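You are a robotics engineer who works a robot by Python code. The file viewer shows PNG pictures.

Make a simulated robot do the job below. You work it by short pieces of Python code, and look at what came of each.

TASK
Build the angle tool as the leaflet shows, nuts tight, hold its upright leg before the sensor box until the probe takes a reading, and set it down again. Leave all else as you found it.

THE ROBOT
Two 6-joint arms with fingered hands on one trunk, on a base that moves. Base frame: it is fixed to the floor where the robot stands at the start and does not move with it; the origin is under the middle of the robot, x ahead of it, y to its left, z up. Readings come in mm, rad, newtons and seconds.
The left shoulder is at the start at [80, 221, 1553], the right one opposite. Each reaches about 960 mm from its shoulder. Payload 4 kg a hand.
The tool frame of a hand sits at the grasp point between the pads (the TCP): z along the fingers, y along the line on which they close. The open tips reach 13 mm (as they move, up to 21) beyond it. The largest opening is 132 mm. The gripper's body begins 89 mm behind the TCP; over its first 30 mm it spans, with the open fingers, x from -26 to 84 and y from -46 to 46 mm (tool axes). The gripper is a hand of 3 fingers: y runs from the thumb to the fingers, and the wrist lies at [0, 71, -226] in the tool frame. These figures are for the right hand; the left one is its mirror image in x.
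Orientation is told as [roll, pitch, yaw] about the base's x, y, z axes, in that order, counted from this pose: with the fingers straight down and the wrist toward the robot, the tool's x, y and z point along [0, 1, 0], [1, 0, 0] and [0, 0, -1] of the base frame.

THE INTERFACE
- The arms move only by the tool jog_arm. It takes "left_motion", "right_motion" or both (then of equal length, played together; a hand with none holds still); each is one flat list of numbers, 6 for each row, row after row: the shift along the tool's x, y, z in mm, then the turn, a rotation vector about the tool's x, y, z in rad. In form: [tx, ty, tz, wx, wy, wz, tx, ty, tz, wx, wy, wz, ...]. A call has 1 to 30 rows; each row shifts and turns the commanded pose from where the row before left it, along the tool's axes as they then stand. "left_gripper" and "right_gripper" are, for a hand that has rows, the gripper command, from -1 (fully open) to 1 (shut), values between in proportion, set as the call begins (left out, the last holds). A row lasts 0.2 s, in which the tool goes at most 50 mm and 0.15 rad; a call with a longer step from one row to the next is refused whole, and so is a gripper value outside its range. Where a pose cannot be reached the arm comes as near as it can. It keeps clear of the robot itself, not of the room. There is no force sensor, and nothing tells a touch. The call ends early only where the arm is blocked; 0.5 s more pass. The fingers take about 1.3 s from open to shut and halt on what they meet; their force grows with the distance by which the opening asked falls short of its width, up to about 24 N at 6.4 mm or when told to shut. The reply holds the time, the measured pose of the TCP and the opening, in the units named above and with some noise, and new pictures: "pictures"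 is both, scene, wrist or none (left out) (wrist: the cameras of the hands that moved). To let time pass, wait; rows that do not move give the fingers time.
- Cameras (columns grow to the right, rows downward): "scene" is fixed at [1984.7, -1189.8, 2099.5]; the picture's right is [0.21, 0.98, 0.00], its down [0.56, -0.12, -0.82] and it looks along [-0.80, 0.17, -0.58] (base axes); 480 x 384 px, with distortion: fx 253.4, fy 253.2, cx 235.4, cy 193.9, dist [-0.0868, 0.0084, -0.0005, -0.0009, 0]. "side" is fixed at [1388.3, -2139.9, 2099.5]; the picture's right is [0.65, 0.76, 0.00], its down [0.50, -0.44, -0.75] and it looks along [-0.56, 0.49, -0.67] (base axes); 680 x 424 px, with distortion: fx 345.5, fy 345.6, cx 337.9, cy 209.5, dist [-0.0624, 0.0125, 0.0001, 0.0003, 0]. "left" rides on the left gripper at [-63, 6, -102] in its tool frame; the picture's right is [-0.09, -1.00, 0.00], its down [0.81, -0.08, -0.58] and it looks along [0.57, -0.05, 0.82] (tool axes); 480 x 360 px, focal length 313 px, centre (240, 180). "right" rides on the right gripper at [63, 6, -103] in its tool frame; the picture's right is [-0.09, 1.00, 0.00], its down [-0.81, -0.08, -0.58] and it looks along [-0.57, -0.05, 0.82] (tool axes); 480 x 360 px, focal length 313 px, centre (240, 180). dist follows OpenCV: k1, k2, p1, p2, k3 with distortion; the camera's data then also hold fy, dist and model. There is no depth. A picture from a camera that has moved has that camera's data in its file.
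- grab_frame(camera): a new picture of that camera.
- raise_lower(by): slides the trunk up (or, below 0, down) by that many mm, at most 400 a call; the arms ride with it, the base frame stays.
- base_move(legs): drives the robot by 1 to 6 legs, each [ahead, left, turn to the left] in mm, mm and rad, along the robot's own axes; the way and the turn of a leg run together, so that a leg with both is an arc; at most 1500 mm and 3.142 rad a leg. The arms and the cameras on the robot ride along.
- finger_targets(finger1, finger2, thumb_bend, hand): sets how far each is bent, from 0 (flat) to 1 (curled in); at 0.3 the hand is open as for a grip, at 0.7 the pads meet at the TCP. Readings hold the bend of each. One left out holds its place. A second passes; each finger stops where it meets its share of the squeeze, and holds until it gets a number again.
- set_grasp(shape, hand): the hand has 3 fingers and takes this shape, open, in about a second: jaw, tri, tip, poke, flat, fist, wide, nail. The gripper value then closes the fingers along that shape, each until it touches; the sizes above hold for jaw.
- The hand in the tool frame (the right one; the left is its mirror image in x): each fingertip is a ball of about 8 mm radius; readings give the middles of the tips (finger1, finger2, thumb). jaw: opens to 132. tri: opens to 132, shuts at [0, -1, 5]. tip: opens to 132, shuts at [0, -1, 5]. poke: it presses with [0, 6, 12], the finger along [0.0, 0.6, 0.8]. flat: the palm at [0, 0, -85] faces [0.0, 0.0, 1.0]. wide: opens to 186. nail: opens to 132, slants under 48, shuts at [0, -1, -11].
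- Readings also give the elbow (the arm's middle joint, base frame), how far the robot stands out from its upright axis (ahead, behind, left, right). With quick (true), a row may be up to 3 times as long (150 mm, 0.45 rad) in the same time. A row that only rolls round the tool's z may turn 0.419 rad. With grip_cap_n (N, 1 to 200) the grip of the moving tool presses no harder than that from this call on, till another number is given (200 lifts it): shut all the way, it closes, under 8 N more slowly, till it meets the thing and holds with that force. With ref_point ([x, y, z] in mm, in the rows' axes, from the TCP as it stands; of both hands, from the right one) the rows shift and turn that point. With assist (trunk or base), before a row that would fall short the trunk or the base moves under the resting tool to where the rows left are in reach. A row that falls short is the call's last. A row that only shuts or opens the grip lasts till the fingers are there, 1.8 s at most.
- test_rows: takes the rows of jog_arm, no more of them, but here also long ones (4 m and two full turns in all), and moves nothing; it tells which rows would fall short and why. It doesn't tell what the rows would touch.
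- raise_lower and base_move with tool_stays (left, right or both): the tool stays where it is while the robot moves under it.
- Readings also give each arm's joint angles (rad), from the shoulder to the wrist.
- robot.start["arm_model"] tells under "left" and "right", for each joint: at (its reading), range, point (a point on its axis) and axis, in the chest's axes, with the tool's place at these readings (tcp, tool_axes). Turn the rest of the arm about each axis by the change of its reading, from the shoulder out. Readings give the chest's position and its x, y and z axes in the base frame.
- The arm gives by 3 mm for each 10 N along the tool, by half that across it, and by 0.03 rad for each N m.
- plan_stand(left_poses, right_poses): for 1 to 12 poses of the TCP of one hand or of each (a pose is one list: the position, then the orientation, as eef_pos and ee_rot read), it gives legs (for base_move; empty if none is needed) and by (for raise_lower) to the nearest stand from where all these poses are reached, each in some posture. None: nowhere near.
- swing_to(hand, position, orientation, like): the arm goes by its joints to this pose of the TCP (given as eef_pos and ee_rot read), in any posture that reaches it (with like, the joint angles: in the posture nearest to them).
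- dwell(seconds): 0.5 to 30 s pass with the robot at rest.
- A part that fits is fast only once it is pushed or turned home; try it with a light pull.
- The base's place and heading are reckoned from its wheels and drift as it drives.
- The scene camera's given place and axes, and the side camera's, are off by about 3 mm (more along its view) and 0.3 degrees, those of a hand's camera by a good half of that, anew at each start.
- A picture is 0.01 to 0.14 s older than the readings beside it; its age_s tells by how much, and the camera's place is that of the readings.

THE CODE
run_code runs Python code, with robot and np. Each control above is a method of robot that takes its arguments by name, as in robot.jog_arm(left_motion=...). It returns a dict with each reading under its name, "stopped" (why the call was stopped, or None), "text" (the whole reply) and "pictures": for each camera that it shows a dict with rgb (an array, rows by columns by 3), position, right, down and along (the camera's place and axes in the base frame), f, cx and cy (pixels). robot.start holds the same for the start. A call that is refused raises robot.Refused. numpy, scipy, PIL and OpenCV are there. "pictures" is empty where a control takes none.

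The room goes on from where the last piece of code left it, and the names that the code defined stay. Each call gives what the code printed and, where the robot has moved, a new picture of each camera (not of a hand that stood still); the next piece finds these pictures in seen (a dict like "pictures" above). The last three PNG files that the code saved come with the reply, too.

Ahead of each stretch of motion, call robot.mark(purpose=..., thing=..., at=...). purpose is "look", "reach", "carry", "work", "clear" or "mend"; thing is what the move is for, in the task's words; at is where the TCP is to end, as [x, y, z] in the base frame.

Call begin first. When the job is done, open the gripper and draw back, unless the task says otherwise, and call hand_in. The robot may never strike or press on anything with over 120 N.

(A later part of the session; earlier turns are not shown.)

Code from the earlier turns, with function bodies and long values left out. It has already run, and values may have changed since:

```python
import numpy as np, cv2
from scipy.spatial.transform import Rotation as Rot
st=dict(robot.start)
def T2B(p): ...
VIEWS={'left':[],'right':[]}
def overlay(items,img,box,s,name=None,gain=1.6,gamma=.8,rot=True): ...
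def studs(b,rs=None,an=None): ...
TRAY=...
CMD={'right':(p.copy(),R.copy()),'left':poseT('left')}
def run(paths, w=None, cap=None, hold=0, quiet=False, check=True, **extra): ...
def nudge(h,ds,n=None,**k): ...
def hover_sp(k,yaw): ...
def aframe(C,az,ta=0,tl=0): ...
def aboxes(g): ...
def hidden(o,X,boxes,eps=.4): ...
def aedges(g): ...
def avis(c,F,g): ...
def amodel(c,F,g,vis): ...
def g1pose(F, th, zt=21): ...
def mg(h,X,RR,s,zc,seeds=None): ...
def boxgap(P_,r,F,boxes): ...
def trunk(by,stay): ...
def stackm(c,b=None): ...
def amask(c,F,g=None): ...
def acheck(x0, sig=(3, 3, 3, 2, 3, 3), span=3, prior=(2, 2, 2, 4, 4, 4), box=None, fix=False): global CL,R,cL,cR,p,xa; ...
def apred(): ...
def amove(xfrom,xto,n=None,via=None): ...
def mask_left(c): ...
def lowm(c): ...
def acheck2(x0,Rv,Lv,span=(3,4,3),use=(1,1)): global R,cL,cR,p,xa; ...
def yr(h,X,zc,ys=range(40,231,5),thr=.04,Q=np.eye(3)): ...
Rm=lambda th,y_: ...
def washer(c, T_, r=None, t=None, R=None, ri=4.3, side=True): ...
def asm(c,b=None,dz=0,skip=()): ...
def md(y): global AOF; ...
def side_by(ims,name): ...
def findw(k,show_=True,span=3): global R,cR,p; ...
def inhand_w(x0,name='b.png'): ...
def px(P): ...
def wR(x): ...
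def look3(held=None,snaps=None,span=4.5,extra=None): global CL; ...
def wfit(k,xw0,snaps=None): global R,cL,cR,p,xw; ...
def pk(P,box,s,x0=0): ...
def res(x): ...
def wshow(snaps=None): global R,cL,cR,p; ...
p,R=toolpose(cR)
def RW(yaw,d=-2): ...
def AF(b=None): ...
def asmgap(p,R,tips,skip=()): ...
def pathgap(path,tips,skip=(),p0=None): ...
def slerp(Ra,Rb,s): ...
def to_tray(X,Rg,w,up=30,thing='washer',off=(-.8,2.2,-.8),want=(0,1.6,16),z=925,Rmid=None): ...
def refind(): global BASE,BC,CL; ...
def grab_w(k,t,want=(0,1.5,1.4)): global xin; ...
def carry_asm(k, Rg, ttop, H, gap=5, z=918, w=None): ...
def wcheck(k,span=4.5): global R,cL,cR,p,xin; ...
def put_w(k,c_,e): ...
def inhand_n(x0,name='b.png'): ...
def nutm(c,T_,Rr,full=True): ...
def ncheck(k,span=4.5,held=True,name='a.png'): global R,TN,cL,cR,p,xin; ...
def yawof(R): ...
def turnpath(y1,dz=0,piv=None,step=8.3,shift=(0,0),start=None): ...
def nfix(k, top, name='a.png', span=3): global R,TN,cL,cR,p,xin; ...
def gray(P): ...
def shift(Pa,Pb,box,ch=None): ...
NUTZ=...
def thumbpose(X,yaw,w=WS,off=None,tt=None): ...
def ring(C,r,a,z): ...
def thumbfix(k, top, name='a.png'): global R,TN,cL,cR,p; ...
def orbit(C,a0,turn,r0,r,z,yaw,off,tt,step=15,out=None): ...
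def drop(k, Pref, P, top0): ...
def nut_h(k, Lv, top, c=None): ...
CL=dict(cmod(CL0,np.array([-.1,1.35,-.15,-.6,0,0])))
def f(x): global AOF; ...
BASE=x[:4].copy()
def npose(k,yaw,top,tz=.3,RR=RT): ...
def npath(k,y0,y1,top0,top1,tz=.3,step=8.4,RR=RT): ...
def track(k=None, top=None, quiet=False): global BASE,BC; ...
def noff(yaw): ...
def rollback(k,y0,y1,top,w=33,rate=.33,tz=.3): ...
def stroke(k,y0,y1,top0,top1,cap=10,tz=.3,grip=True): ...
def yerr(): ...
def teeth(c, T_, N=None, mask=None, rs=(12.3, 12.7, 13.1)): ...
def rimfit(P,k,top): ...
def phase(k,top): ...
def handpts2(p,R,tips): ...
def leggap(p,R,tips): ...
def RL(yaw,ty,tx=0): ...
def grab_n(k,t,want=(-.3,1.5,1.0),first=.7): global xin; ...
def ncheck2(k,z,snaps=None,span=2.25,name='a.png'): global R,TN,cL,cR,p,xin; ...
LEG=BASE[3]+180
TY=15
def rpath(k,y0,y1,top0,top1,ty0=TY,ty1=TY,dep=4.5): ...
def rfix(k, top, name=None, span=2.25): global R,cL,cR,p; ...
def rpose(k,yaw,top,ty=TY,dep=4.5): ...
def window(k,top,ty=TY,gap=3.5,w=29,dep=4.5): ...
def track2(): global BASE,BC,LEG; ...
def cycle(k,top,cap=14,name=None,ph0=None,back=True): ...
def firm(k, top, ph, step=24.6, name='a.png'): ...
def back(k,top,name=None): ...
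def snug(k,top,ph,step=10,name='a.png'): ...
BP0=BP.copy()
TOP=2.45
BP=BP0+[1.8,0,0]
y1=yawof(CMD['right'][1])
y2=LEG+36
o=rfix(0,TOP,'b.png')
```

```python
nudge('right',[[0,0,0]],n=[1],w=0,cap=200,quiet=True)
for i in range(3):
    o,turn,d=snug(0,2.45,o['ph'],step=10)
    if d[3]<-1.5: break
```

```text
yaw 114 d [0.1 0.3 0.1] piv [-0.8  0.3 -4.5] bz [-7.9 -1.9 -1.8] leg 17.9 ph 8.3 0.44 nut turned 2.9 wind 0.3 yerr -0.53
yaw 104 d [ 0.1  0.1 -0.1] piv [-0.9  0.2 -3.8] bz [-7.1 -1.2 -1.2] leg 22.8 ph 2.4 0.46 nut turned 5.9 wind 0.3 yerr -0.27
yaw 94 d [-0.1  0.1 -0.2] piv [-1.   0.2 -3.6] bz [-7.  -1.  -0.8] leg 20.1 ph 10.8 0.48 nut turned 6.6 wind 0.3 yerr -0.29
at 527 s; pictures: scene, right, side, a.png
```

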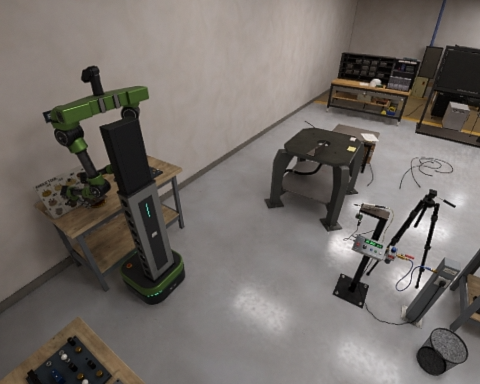

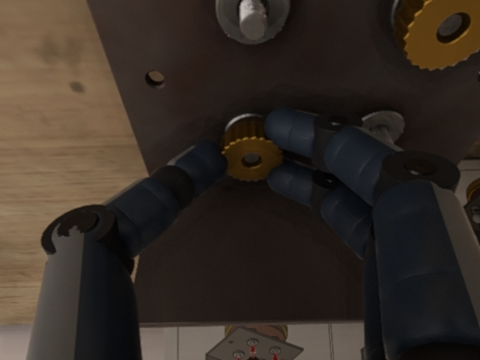

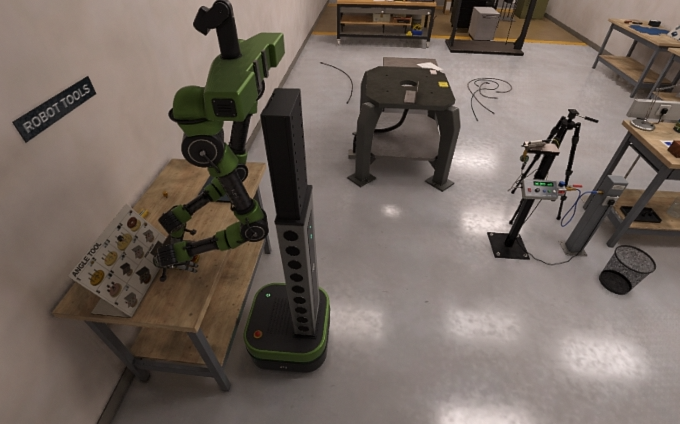

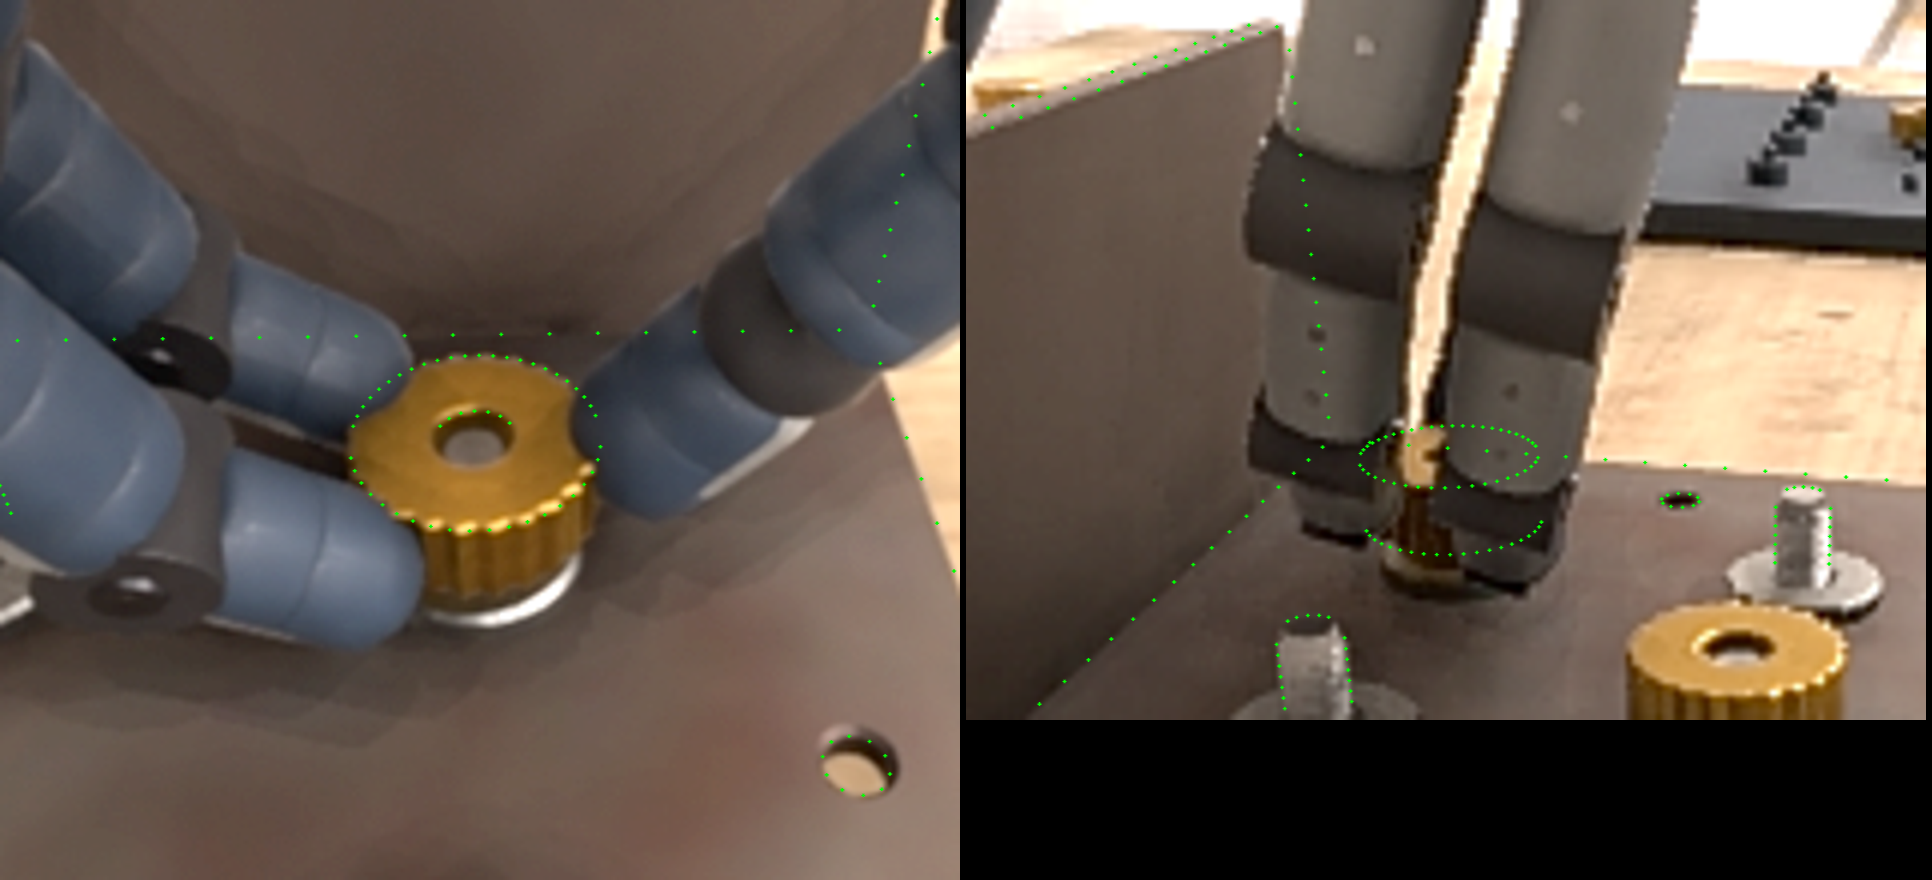

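```python
for i in range(4):
    if yawof(CMD['right'][1])-10<LEG-31: break
    o,turn,d=snug(0,2.4,o['ph'],step=9.5)
    if d[3]<-1.5 or turn<1.5: break
```

```text
yaw 84 d [ 0.6 -0.6 -0.2] piv [-3.3  1.  -2.8] bz [-5.8  0.6  0. ] leg 21.6 ph 10.9 0.5 nut turned -0.1 wind 2.8 yerr -0.31
at 528 s; pictures: scene, right, side, a.png
```

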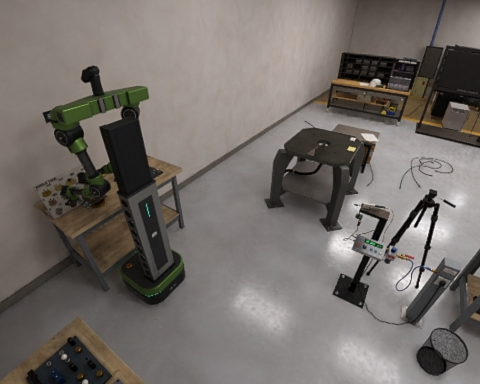

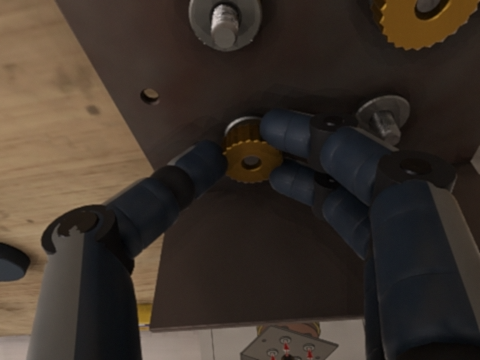

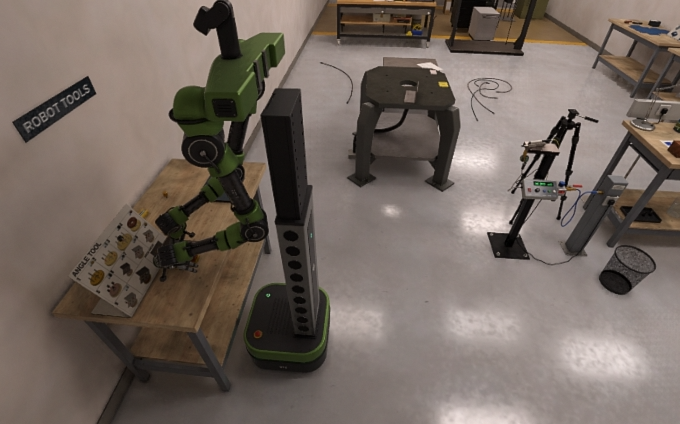

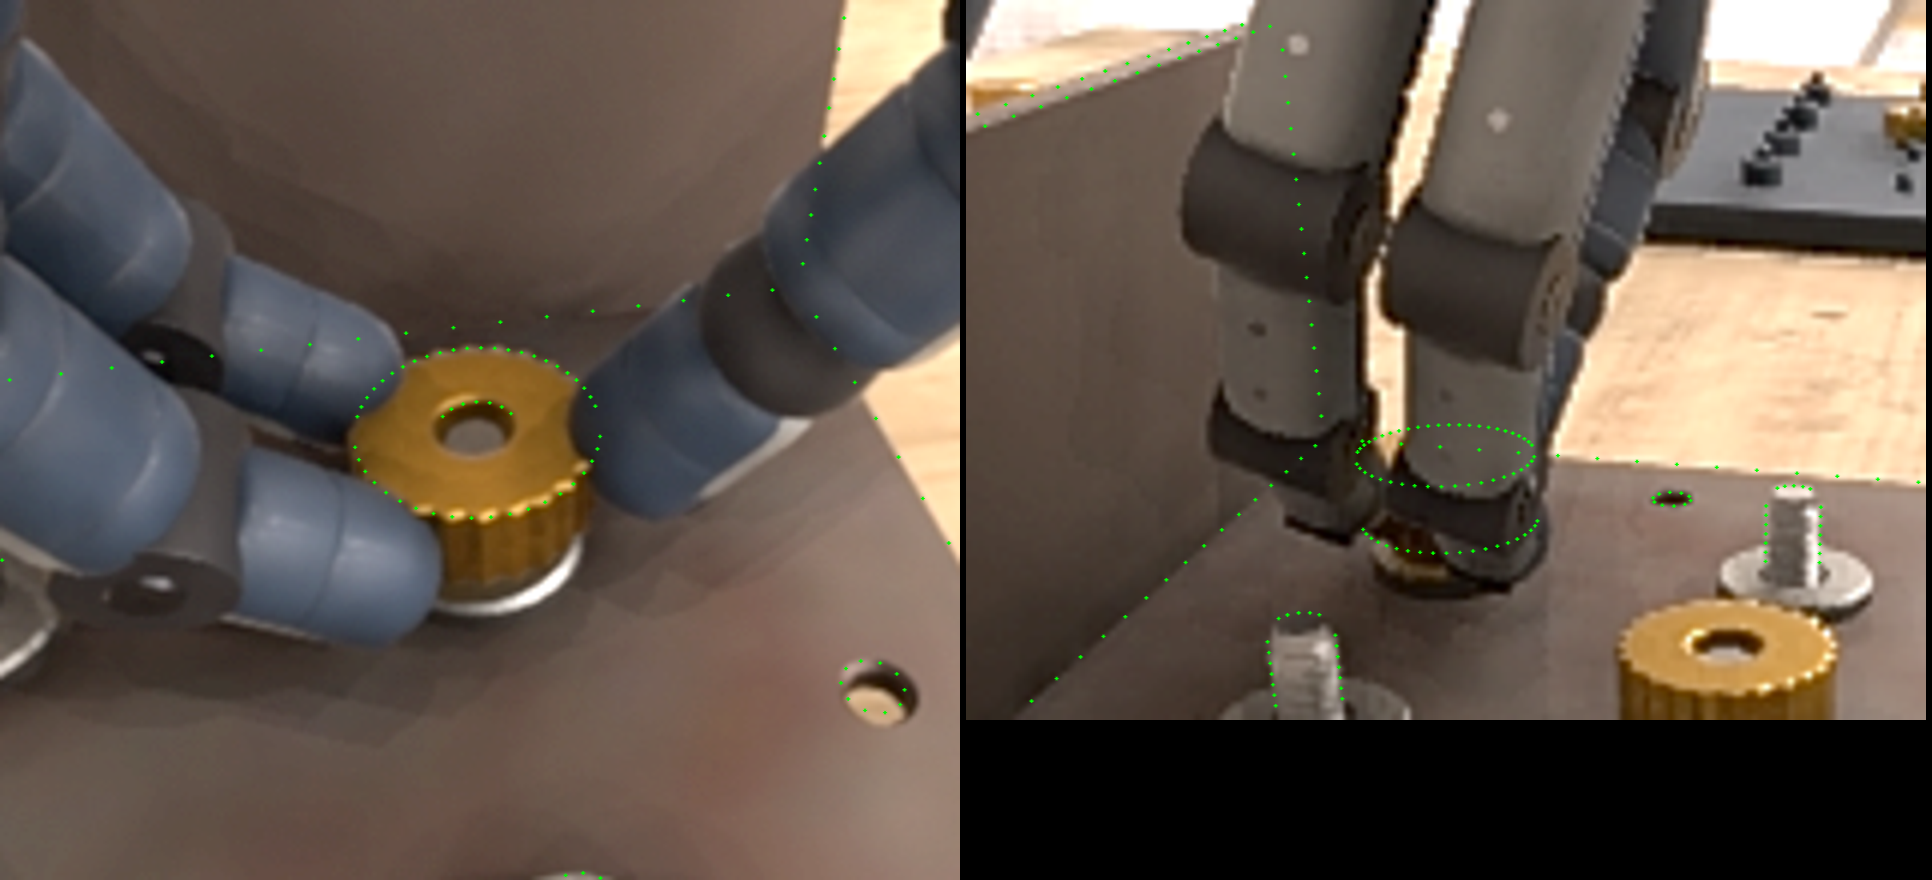

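```python
TYs=6;DEPs=6.0
def spath(k,y0,y1,top,ty0=None): return rpath(k,y0,y1,top,top,TYs if ty0 is None else ty0,TYs,DEPs)
def snug2(k,top,ph,step=9.5,name='a.png',grip=False):
    y=yawof(CMD['right'][1]);y1=y-step;path=spath(k,y,y1,top)
    if grip: run({'right':[CMD['right']]+path},w=0,cap=200,quiet=True)
    else: run({'right':path},quiet=True)
    d=track2();o=rfix(k,top,name);tp=np.array(st['right_fingertips']);wu=tp[1,1]-tp[0,1];turn=((ph-o['ph'])+3)%15-3
    print('yaw',round(y1),'d',d[[0,1,3]],'piv',o['piv'],'bz',o['bz'],'leg',o['leg'],'ph',o['ph'],o['s'],'nut turned',round(turn,1),'wind',round(wu,1),'yerr',yerr());return o,turn,d
BP=BP0+[3.2,0,0];TOP=2.35
ys,ye=window(0,TOP,TYs,gap=3,dep=DEPs);print(LEG,ys,ye)
y=yawof(CMD['right'][1]);run({'right':[CMD['right']]+spath(0,y,ys,TOP,TY)},w=31,cap=200,quiet=True);track2();o=rfix(0,TOP,'b.png');print(o)
for i in range(4):
    o,turn,d=snug2(0,TOP,o['ph'],grip=(i==0))
    if d[3]<-1.5 or (i>0 and turn<1.5 and st['right_fingertips'][1][1]-st['right_fingertips'][0][1]>2): break
```

```text
87.58572336601276 118.58572336601276 68.58572336601276
{'nut': array([0.4, 0.6]), 'piv': array([-0.9,  0.4, -4.9]), 'off': array([-1.7,  3.4,  0.7]), 'bz': array([-5.9, -5.1, -3.4]), 'br': array([24.8, 25.8, 25.2]), 'leg': 4.3, 'ph': 11.0, 's': 0.6, 'yaw': 117.4}
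yaw 109 d [-0.4 -0.4 -0.2] piv [-0.2 -0.1 -5.1] bz [-5.8 -3.6 -3.3] leg 13.0 ph 9.6 0.6 nut turned 1.4 wind -2.0 yerr -0.26
yaw 100 d [ 0.  -0.2 -0.1] piv [-0.8 -0.1 -4.8] bz [-5.7 -3.5 -2.8] leg 19.5 ph 3.9 0.62 nut turned 5.7 wind -2.0 yerr -0.15
yaw 90 d [ 0.3 -0.2 -0. ] piv [-1.7  0.  -4.6] bz [-5.8 -4.4 -2.6] leg 19.0 ph 3.5 0.58 nut turned 0.4 wind -1.6 yerr -0.28
yaw 81 d [-0.2 -0.4 -0.1] piv [-0.8  0.3 -5.3] bz [-6.4 -4.5 -3.4] leg 13.2 ph 12.1 0.62 nut turned 6.4 wind -1.2 yerr -0.23
at 535 s; pictures: scene, right, side, b.png, a.png
```

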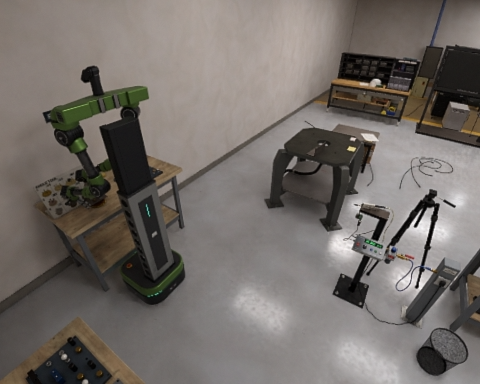

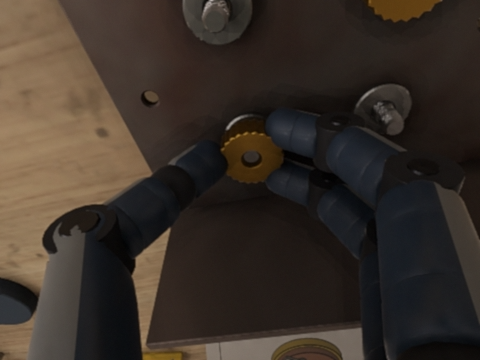

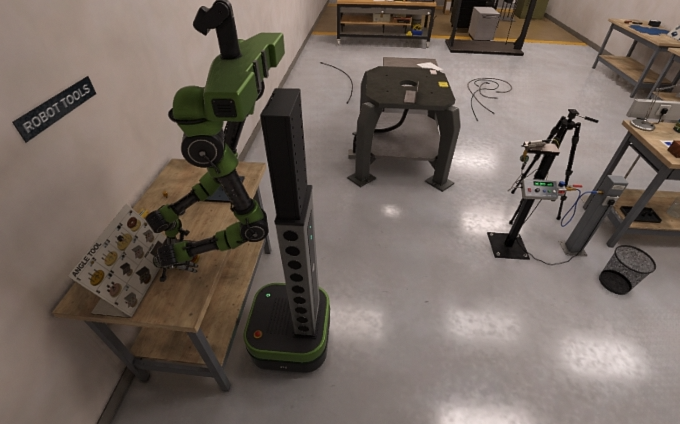

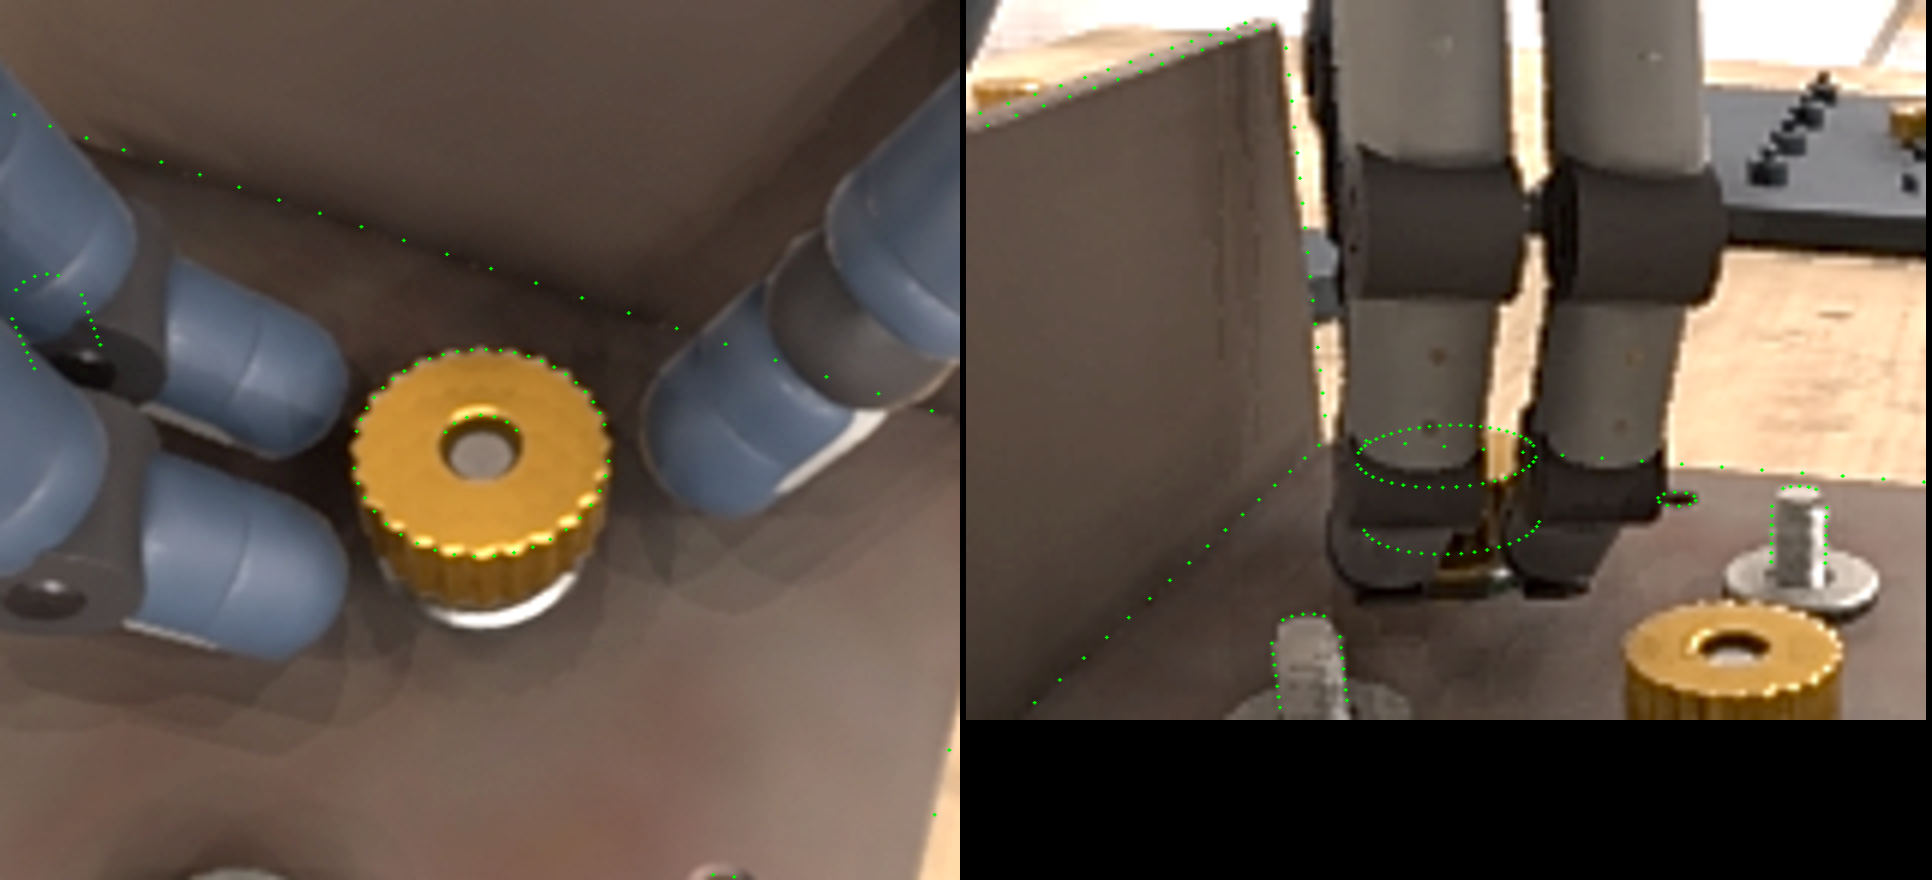

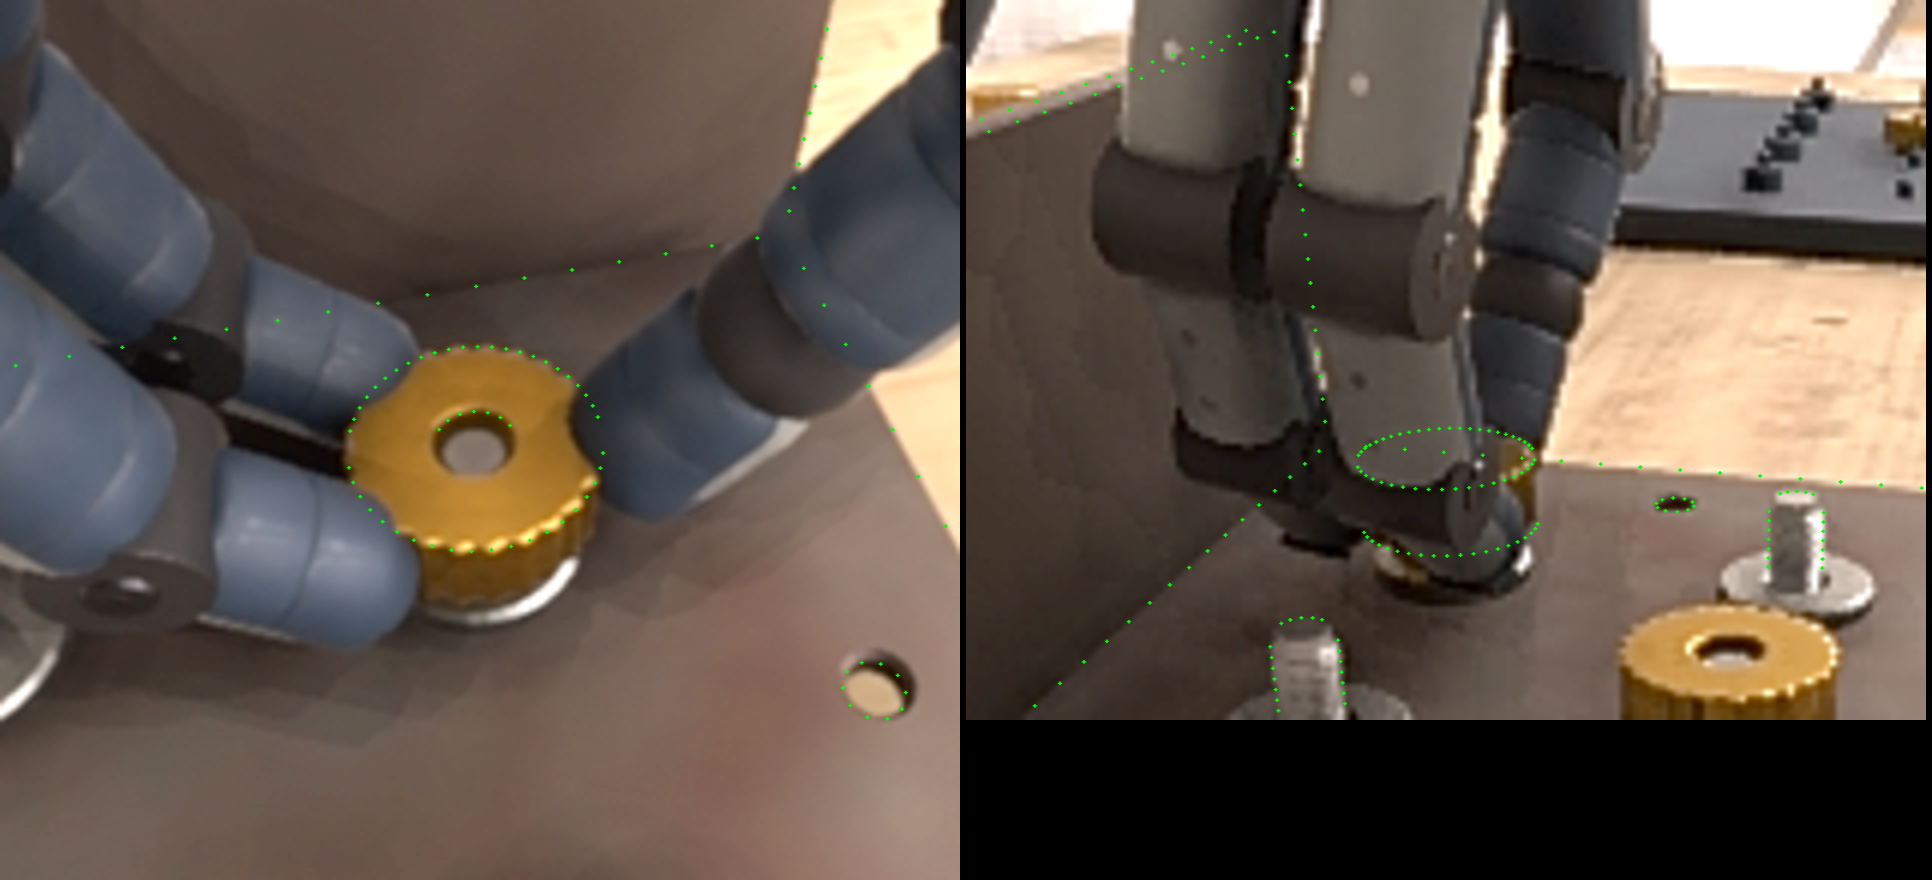

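```python
o,turn,d=snug2(0,TOP,o['ph'])
BP=BP0+[4.5,0,0];DEPs=6.8
ys,ye=window(0,TOP,TYs,gap=3,dep=DEPs);print(LEG,ys,ye)
y=yawof(CMD['right'][1]);run({'right':[CMD['right']]+spath(0,y,ys,TOP)},w=31,cap=200,quiet=True);track2();o=rfix(0,TOP,'b.png');print(o)
for i in range(4):
    o,turn,d=snug2(0,TOP,o['ph'],grip=(i==0))
    if d[3]<-1.5: break
```

```text
yaw 71 d [-0.2 -0.3 -0.1] piv [-0.7  0.4 -5.1] bz [-6.2 -4.3 -3.1] leg 6.4 ph 4.1 0.66 nut turned 8.0 wind -1.2 yerr -0.13
87.36982030718542 117.36982030718542 69.36982030718542
{'nut': array([0.2, 0.5]), 'piv': array([-0.4, -0.8, -5.2]), 'off': array([-2. ,  4.7,  0.2]), 'bz': array([-6.8, -3.8, -3.8]), 'br': array([23.3, 26.5, 26.4]), 'leg': 4.0, 'ph': 3.9, 's': 0.62, 'yaw': 116.1}
yaw 108 d [-0.2  0.3 -0.1] piv [-0.1 -0.6 -5.2] bz [-6.6 -3.6 -2.6] leg 12.3 ph 3.4 0.51 nut turned 0.5 wind -6.4 yerr -0.36
yaw 98 d [-0.1 -0.4 -0.1] piv [-0.3 -0.6 -5.4] bz [-7.  -3.8 -2.5] leg 18.3 ph 2.8 0.6 nut turned 0.6 wind -6.0 yerr -0.6
yaw 89 d [0.3 0.1 0. ] piv [-0.4 -0.5 -5. ] bz [-6.6 -3.4 -2.2] leg 16.5 ph 1.5 0.57 nut turned 1.3 wind -6.0 yerr -0.15
yaw 79 d [-0.5  0.1 -0.1] piv [ 1.8 -0.4 -5.5] bz [-7.2 -1.9 -2.7] leg 7.9 ph 12.1 0.59 nut turned 4.4 wind -9.0 yerr -0.39
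at 543 s; pictures: scene, right, side, b.png, a.png
```

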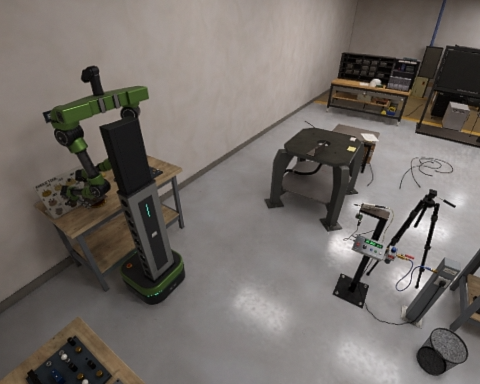

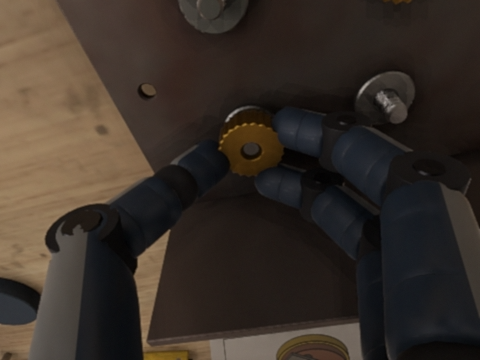

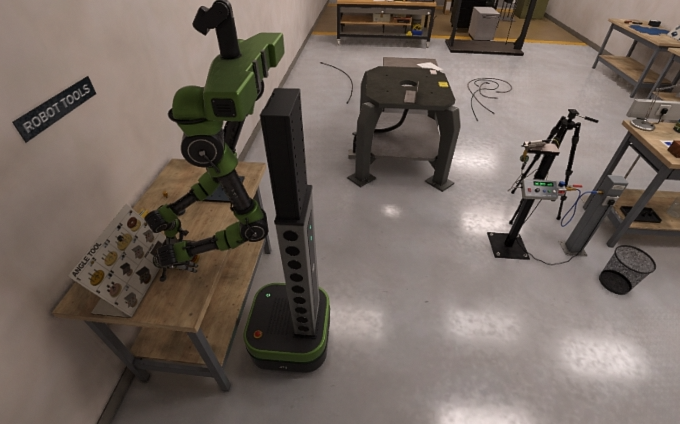

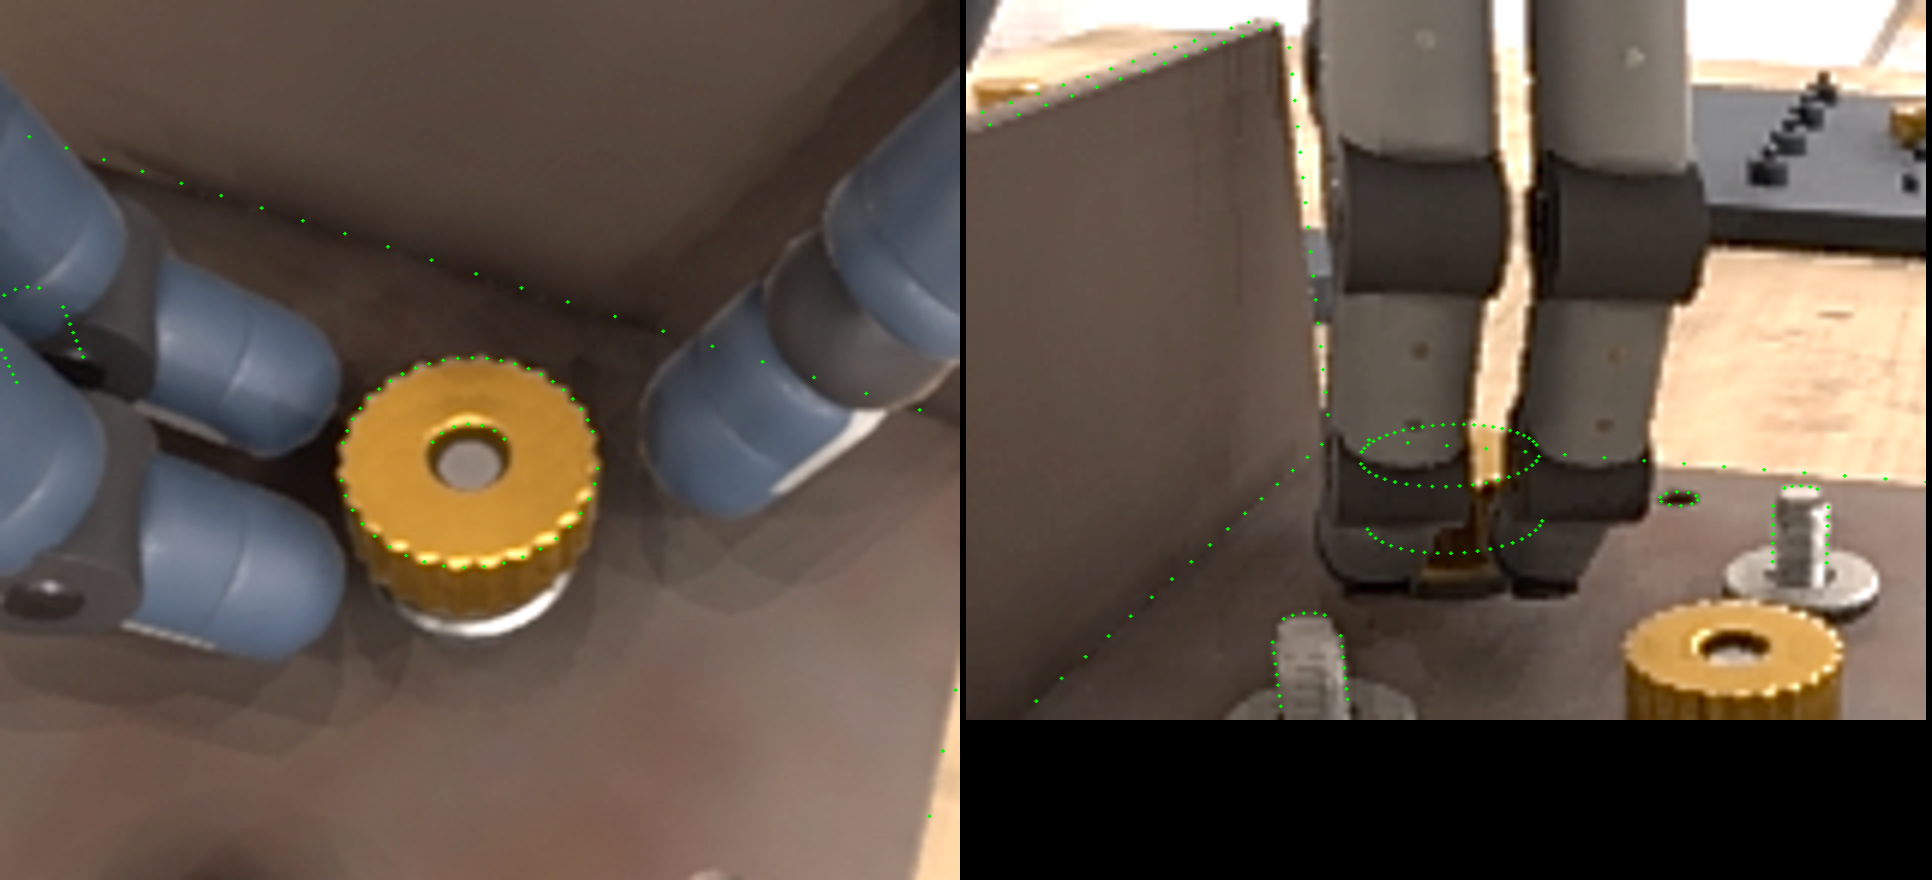

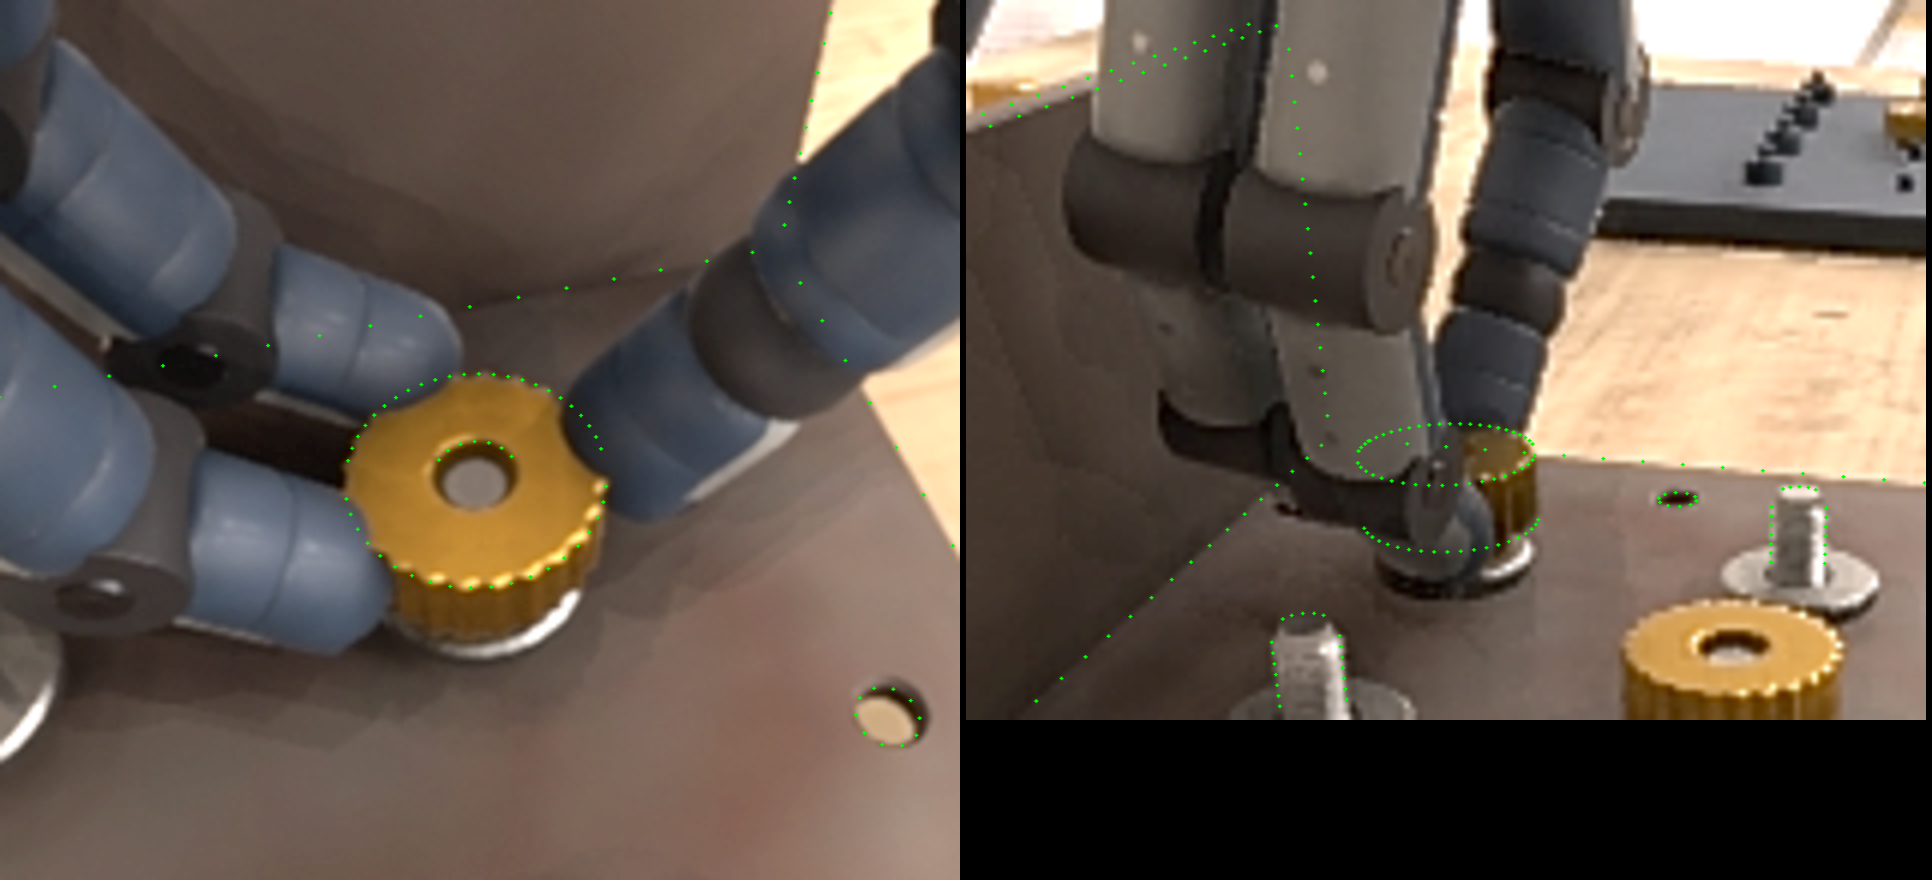

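```python
q0=np.array(st['right_joint angles']);y0_=yerr();pA,RA=p.copy(),R.copy()
robot.mark(purpose='clear',thing='nut',at=list(T2B(CMD['right'][0]+[0,0,30])))
nudge('right',[[0,0,0]],n=[1],w=33,cap=200,quiet=True);o=rfix(0,TOP);q1=np.array(st['right_joint angles'])
print(y0_,yerr(),np.degrees(q1-q0).round(2),'vision turn',np.degrees(Rot.from_matrix(R@RA.T).as_rotvec()).round(2),(p-pA).round(1),o)
```

```text
-0.39 -0.62 [-0.11 -0.11  0.    0.4   0.11 -0.52  0.11] vision turn [-0.1  -0.25 -0.36] [-1.7 -0.3  1.5] {'nut': array([ 0.8, -0.1]), 'piv': array([ 0.1, -0.7, -4. ]), 'off': array([-2.4,  5.2,  0.2]), 'bz': array([-5.2, -2.9, -2.3]), 'br': array([23.5, 27.3, 29.2]), 'leg': 8.7, 'ph': 12.2, 's': 0.61, 'yaw': 77.9}
at 545 s; pictures: scene, right, side
```

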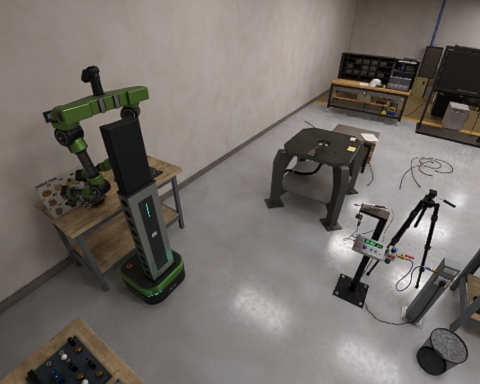

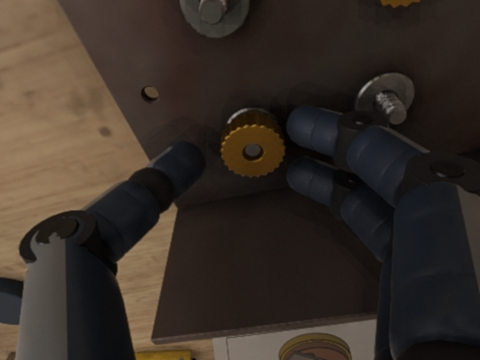

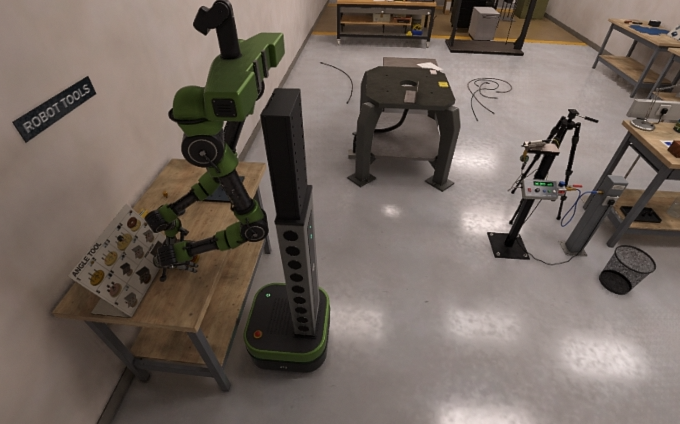

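```python
BP=BP0.copy();NUTZ[0]=890.5
X=TRAY['nut3'][0]
to_tray(X,RW(80),30,thing='nut',want=(0,1.6,17),off=(-1.0,2.8,-1.7),up=32); t=findw('nut3')
track();Lv=VIEWS['left'][-1];print(BASE,nut_h(2,Lv,2.5),nut_h(0,Lv,2.5))
c=dict(CL,img=Lv)
side_by([overlay(asm(c)+sum([nutm(c,studs(BASE)[j]+[-.5,0,56.4],np.eye(3)) for j in (0,2)],[]),Lv,(210,120,410,240),8,gain=1.4,gamma=.8)],'b.png')
S=studs(BASE)[3]
for z in (890,905,920): print(z,yr('right',np.r_[S[:2],z],1576,ys=range(20,241,5)))
```

```text
up (5.0, 's0', array([196., 213., 900.]))
way (12.0, 'leg', array([195., 203., 924.]))
right T [ 136.02 -382.91  871.2 ] rpy [-0.34 -1.6  79.27] w 30.0 q [ 0.69  0.17  1.17 -0.67 -1.08 -1.82] tips [[11.5, 22.7, 5.0], [-12.7, 22.6, 5.0], [0.9, -24.1, 3.3]] zc 1576.7 t 549.6
locate [-2.84 -2.49  1.1   1.28 -0.31  3.04] (0.27, 38)
nut3 [ 143.68 -379.5 ] (0.23, 26) top in tool [-8.12  7.26 19.87] cmd-tool [ 8.    6.83 -4.36]
base moved [0.43 1.68 0.   0.32] (0.25, 227)
[170.5  242.27 834.06 -92.39] (array([-0.98,  2.49]), (0.23, 80)) (array([0.22, 2.42]), (0.34, 80))
890 .........##############################......
905 ............###########################......
920 ..............#########################......
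at 550 s; pictures: scene, right, side, a.png, b.png
```

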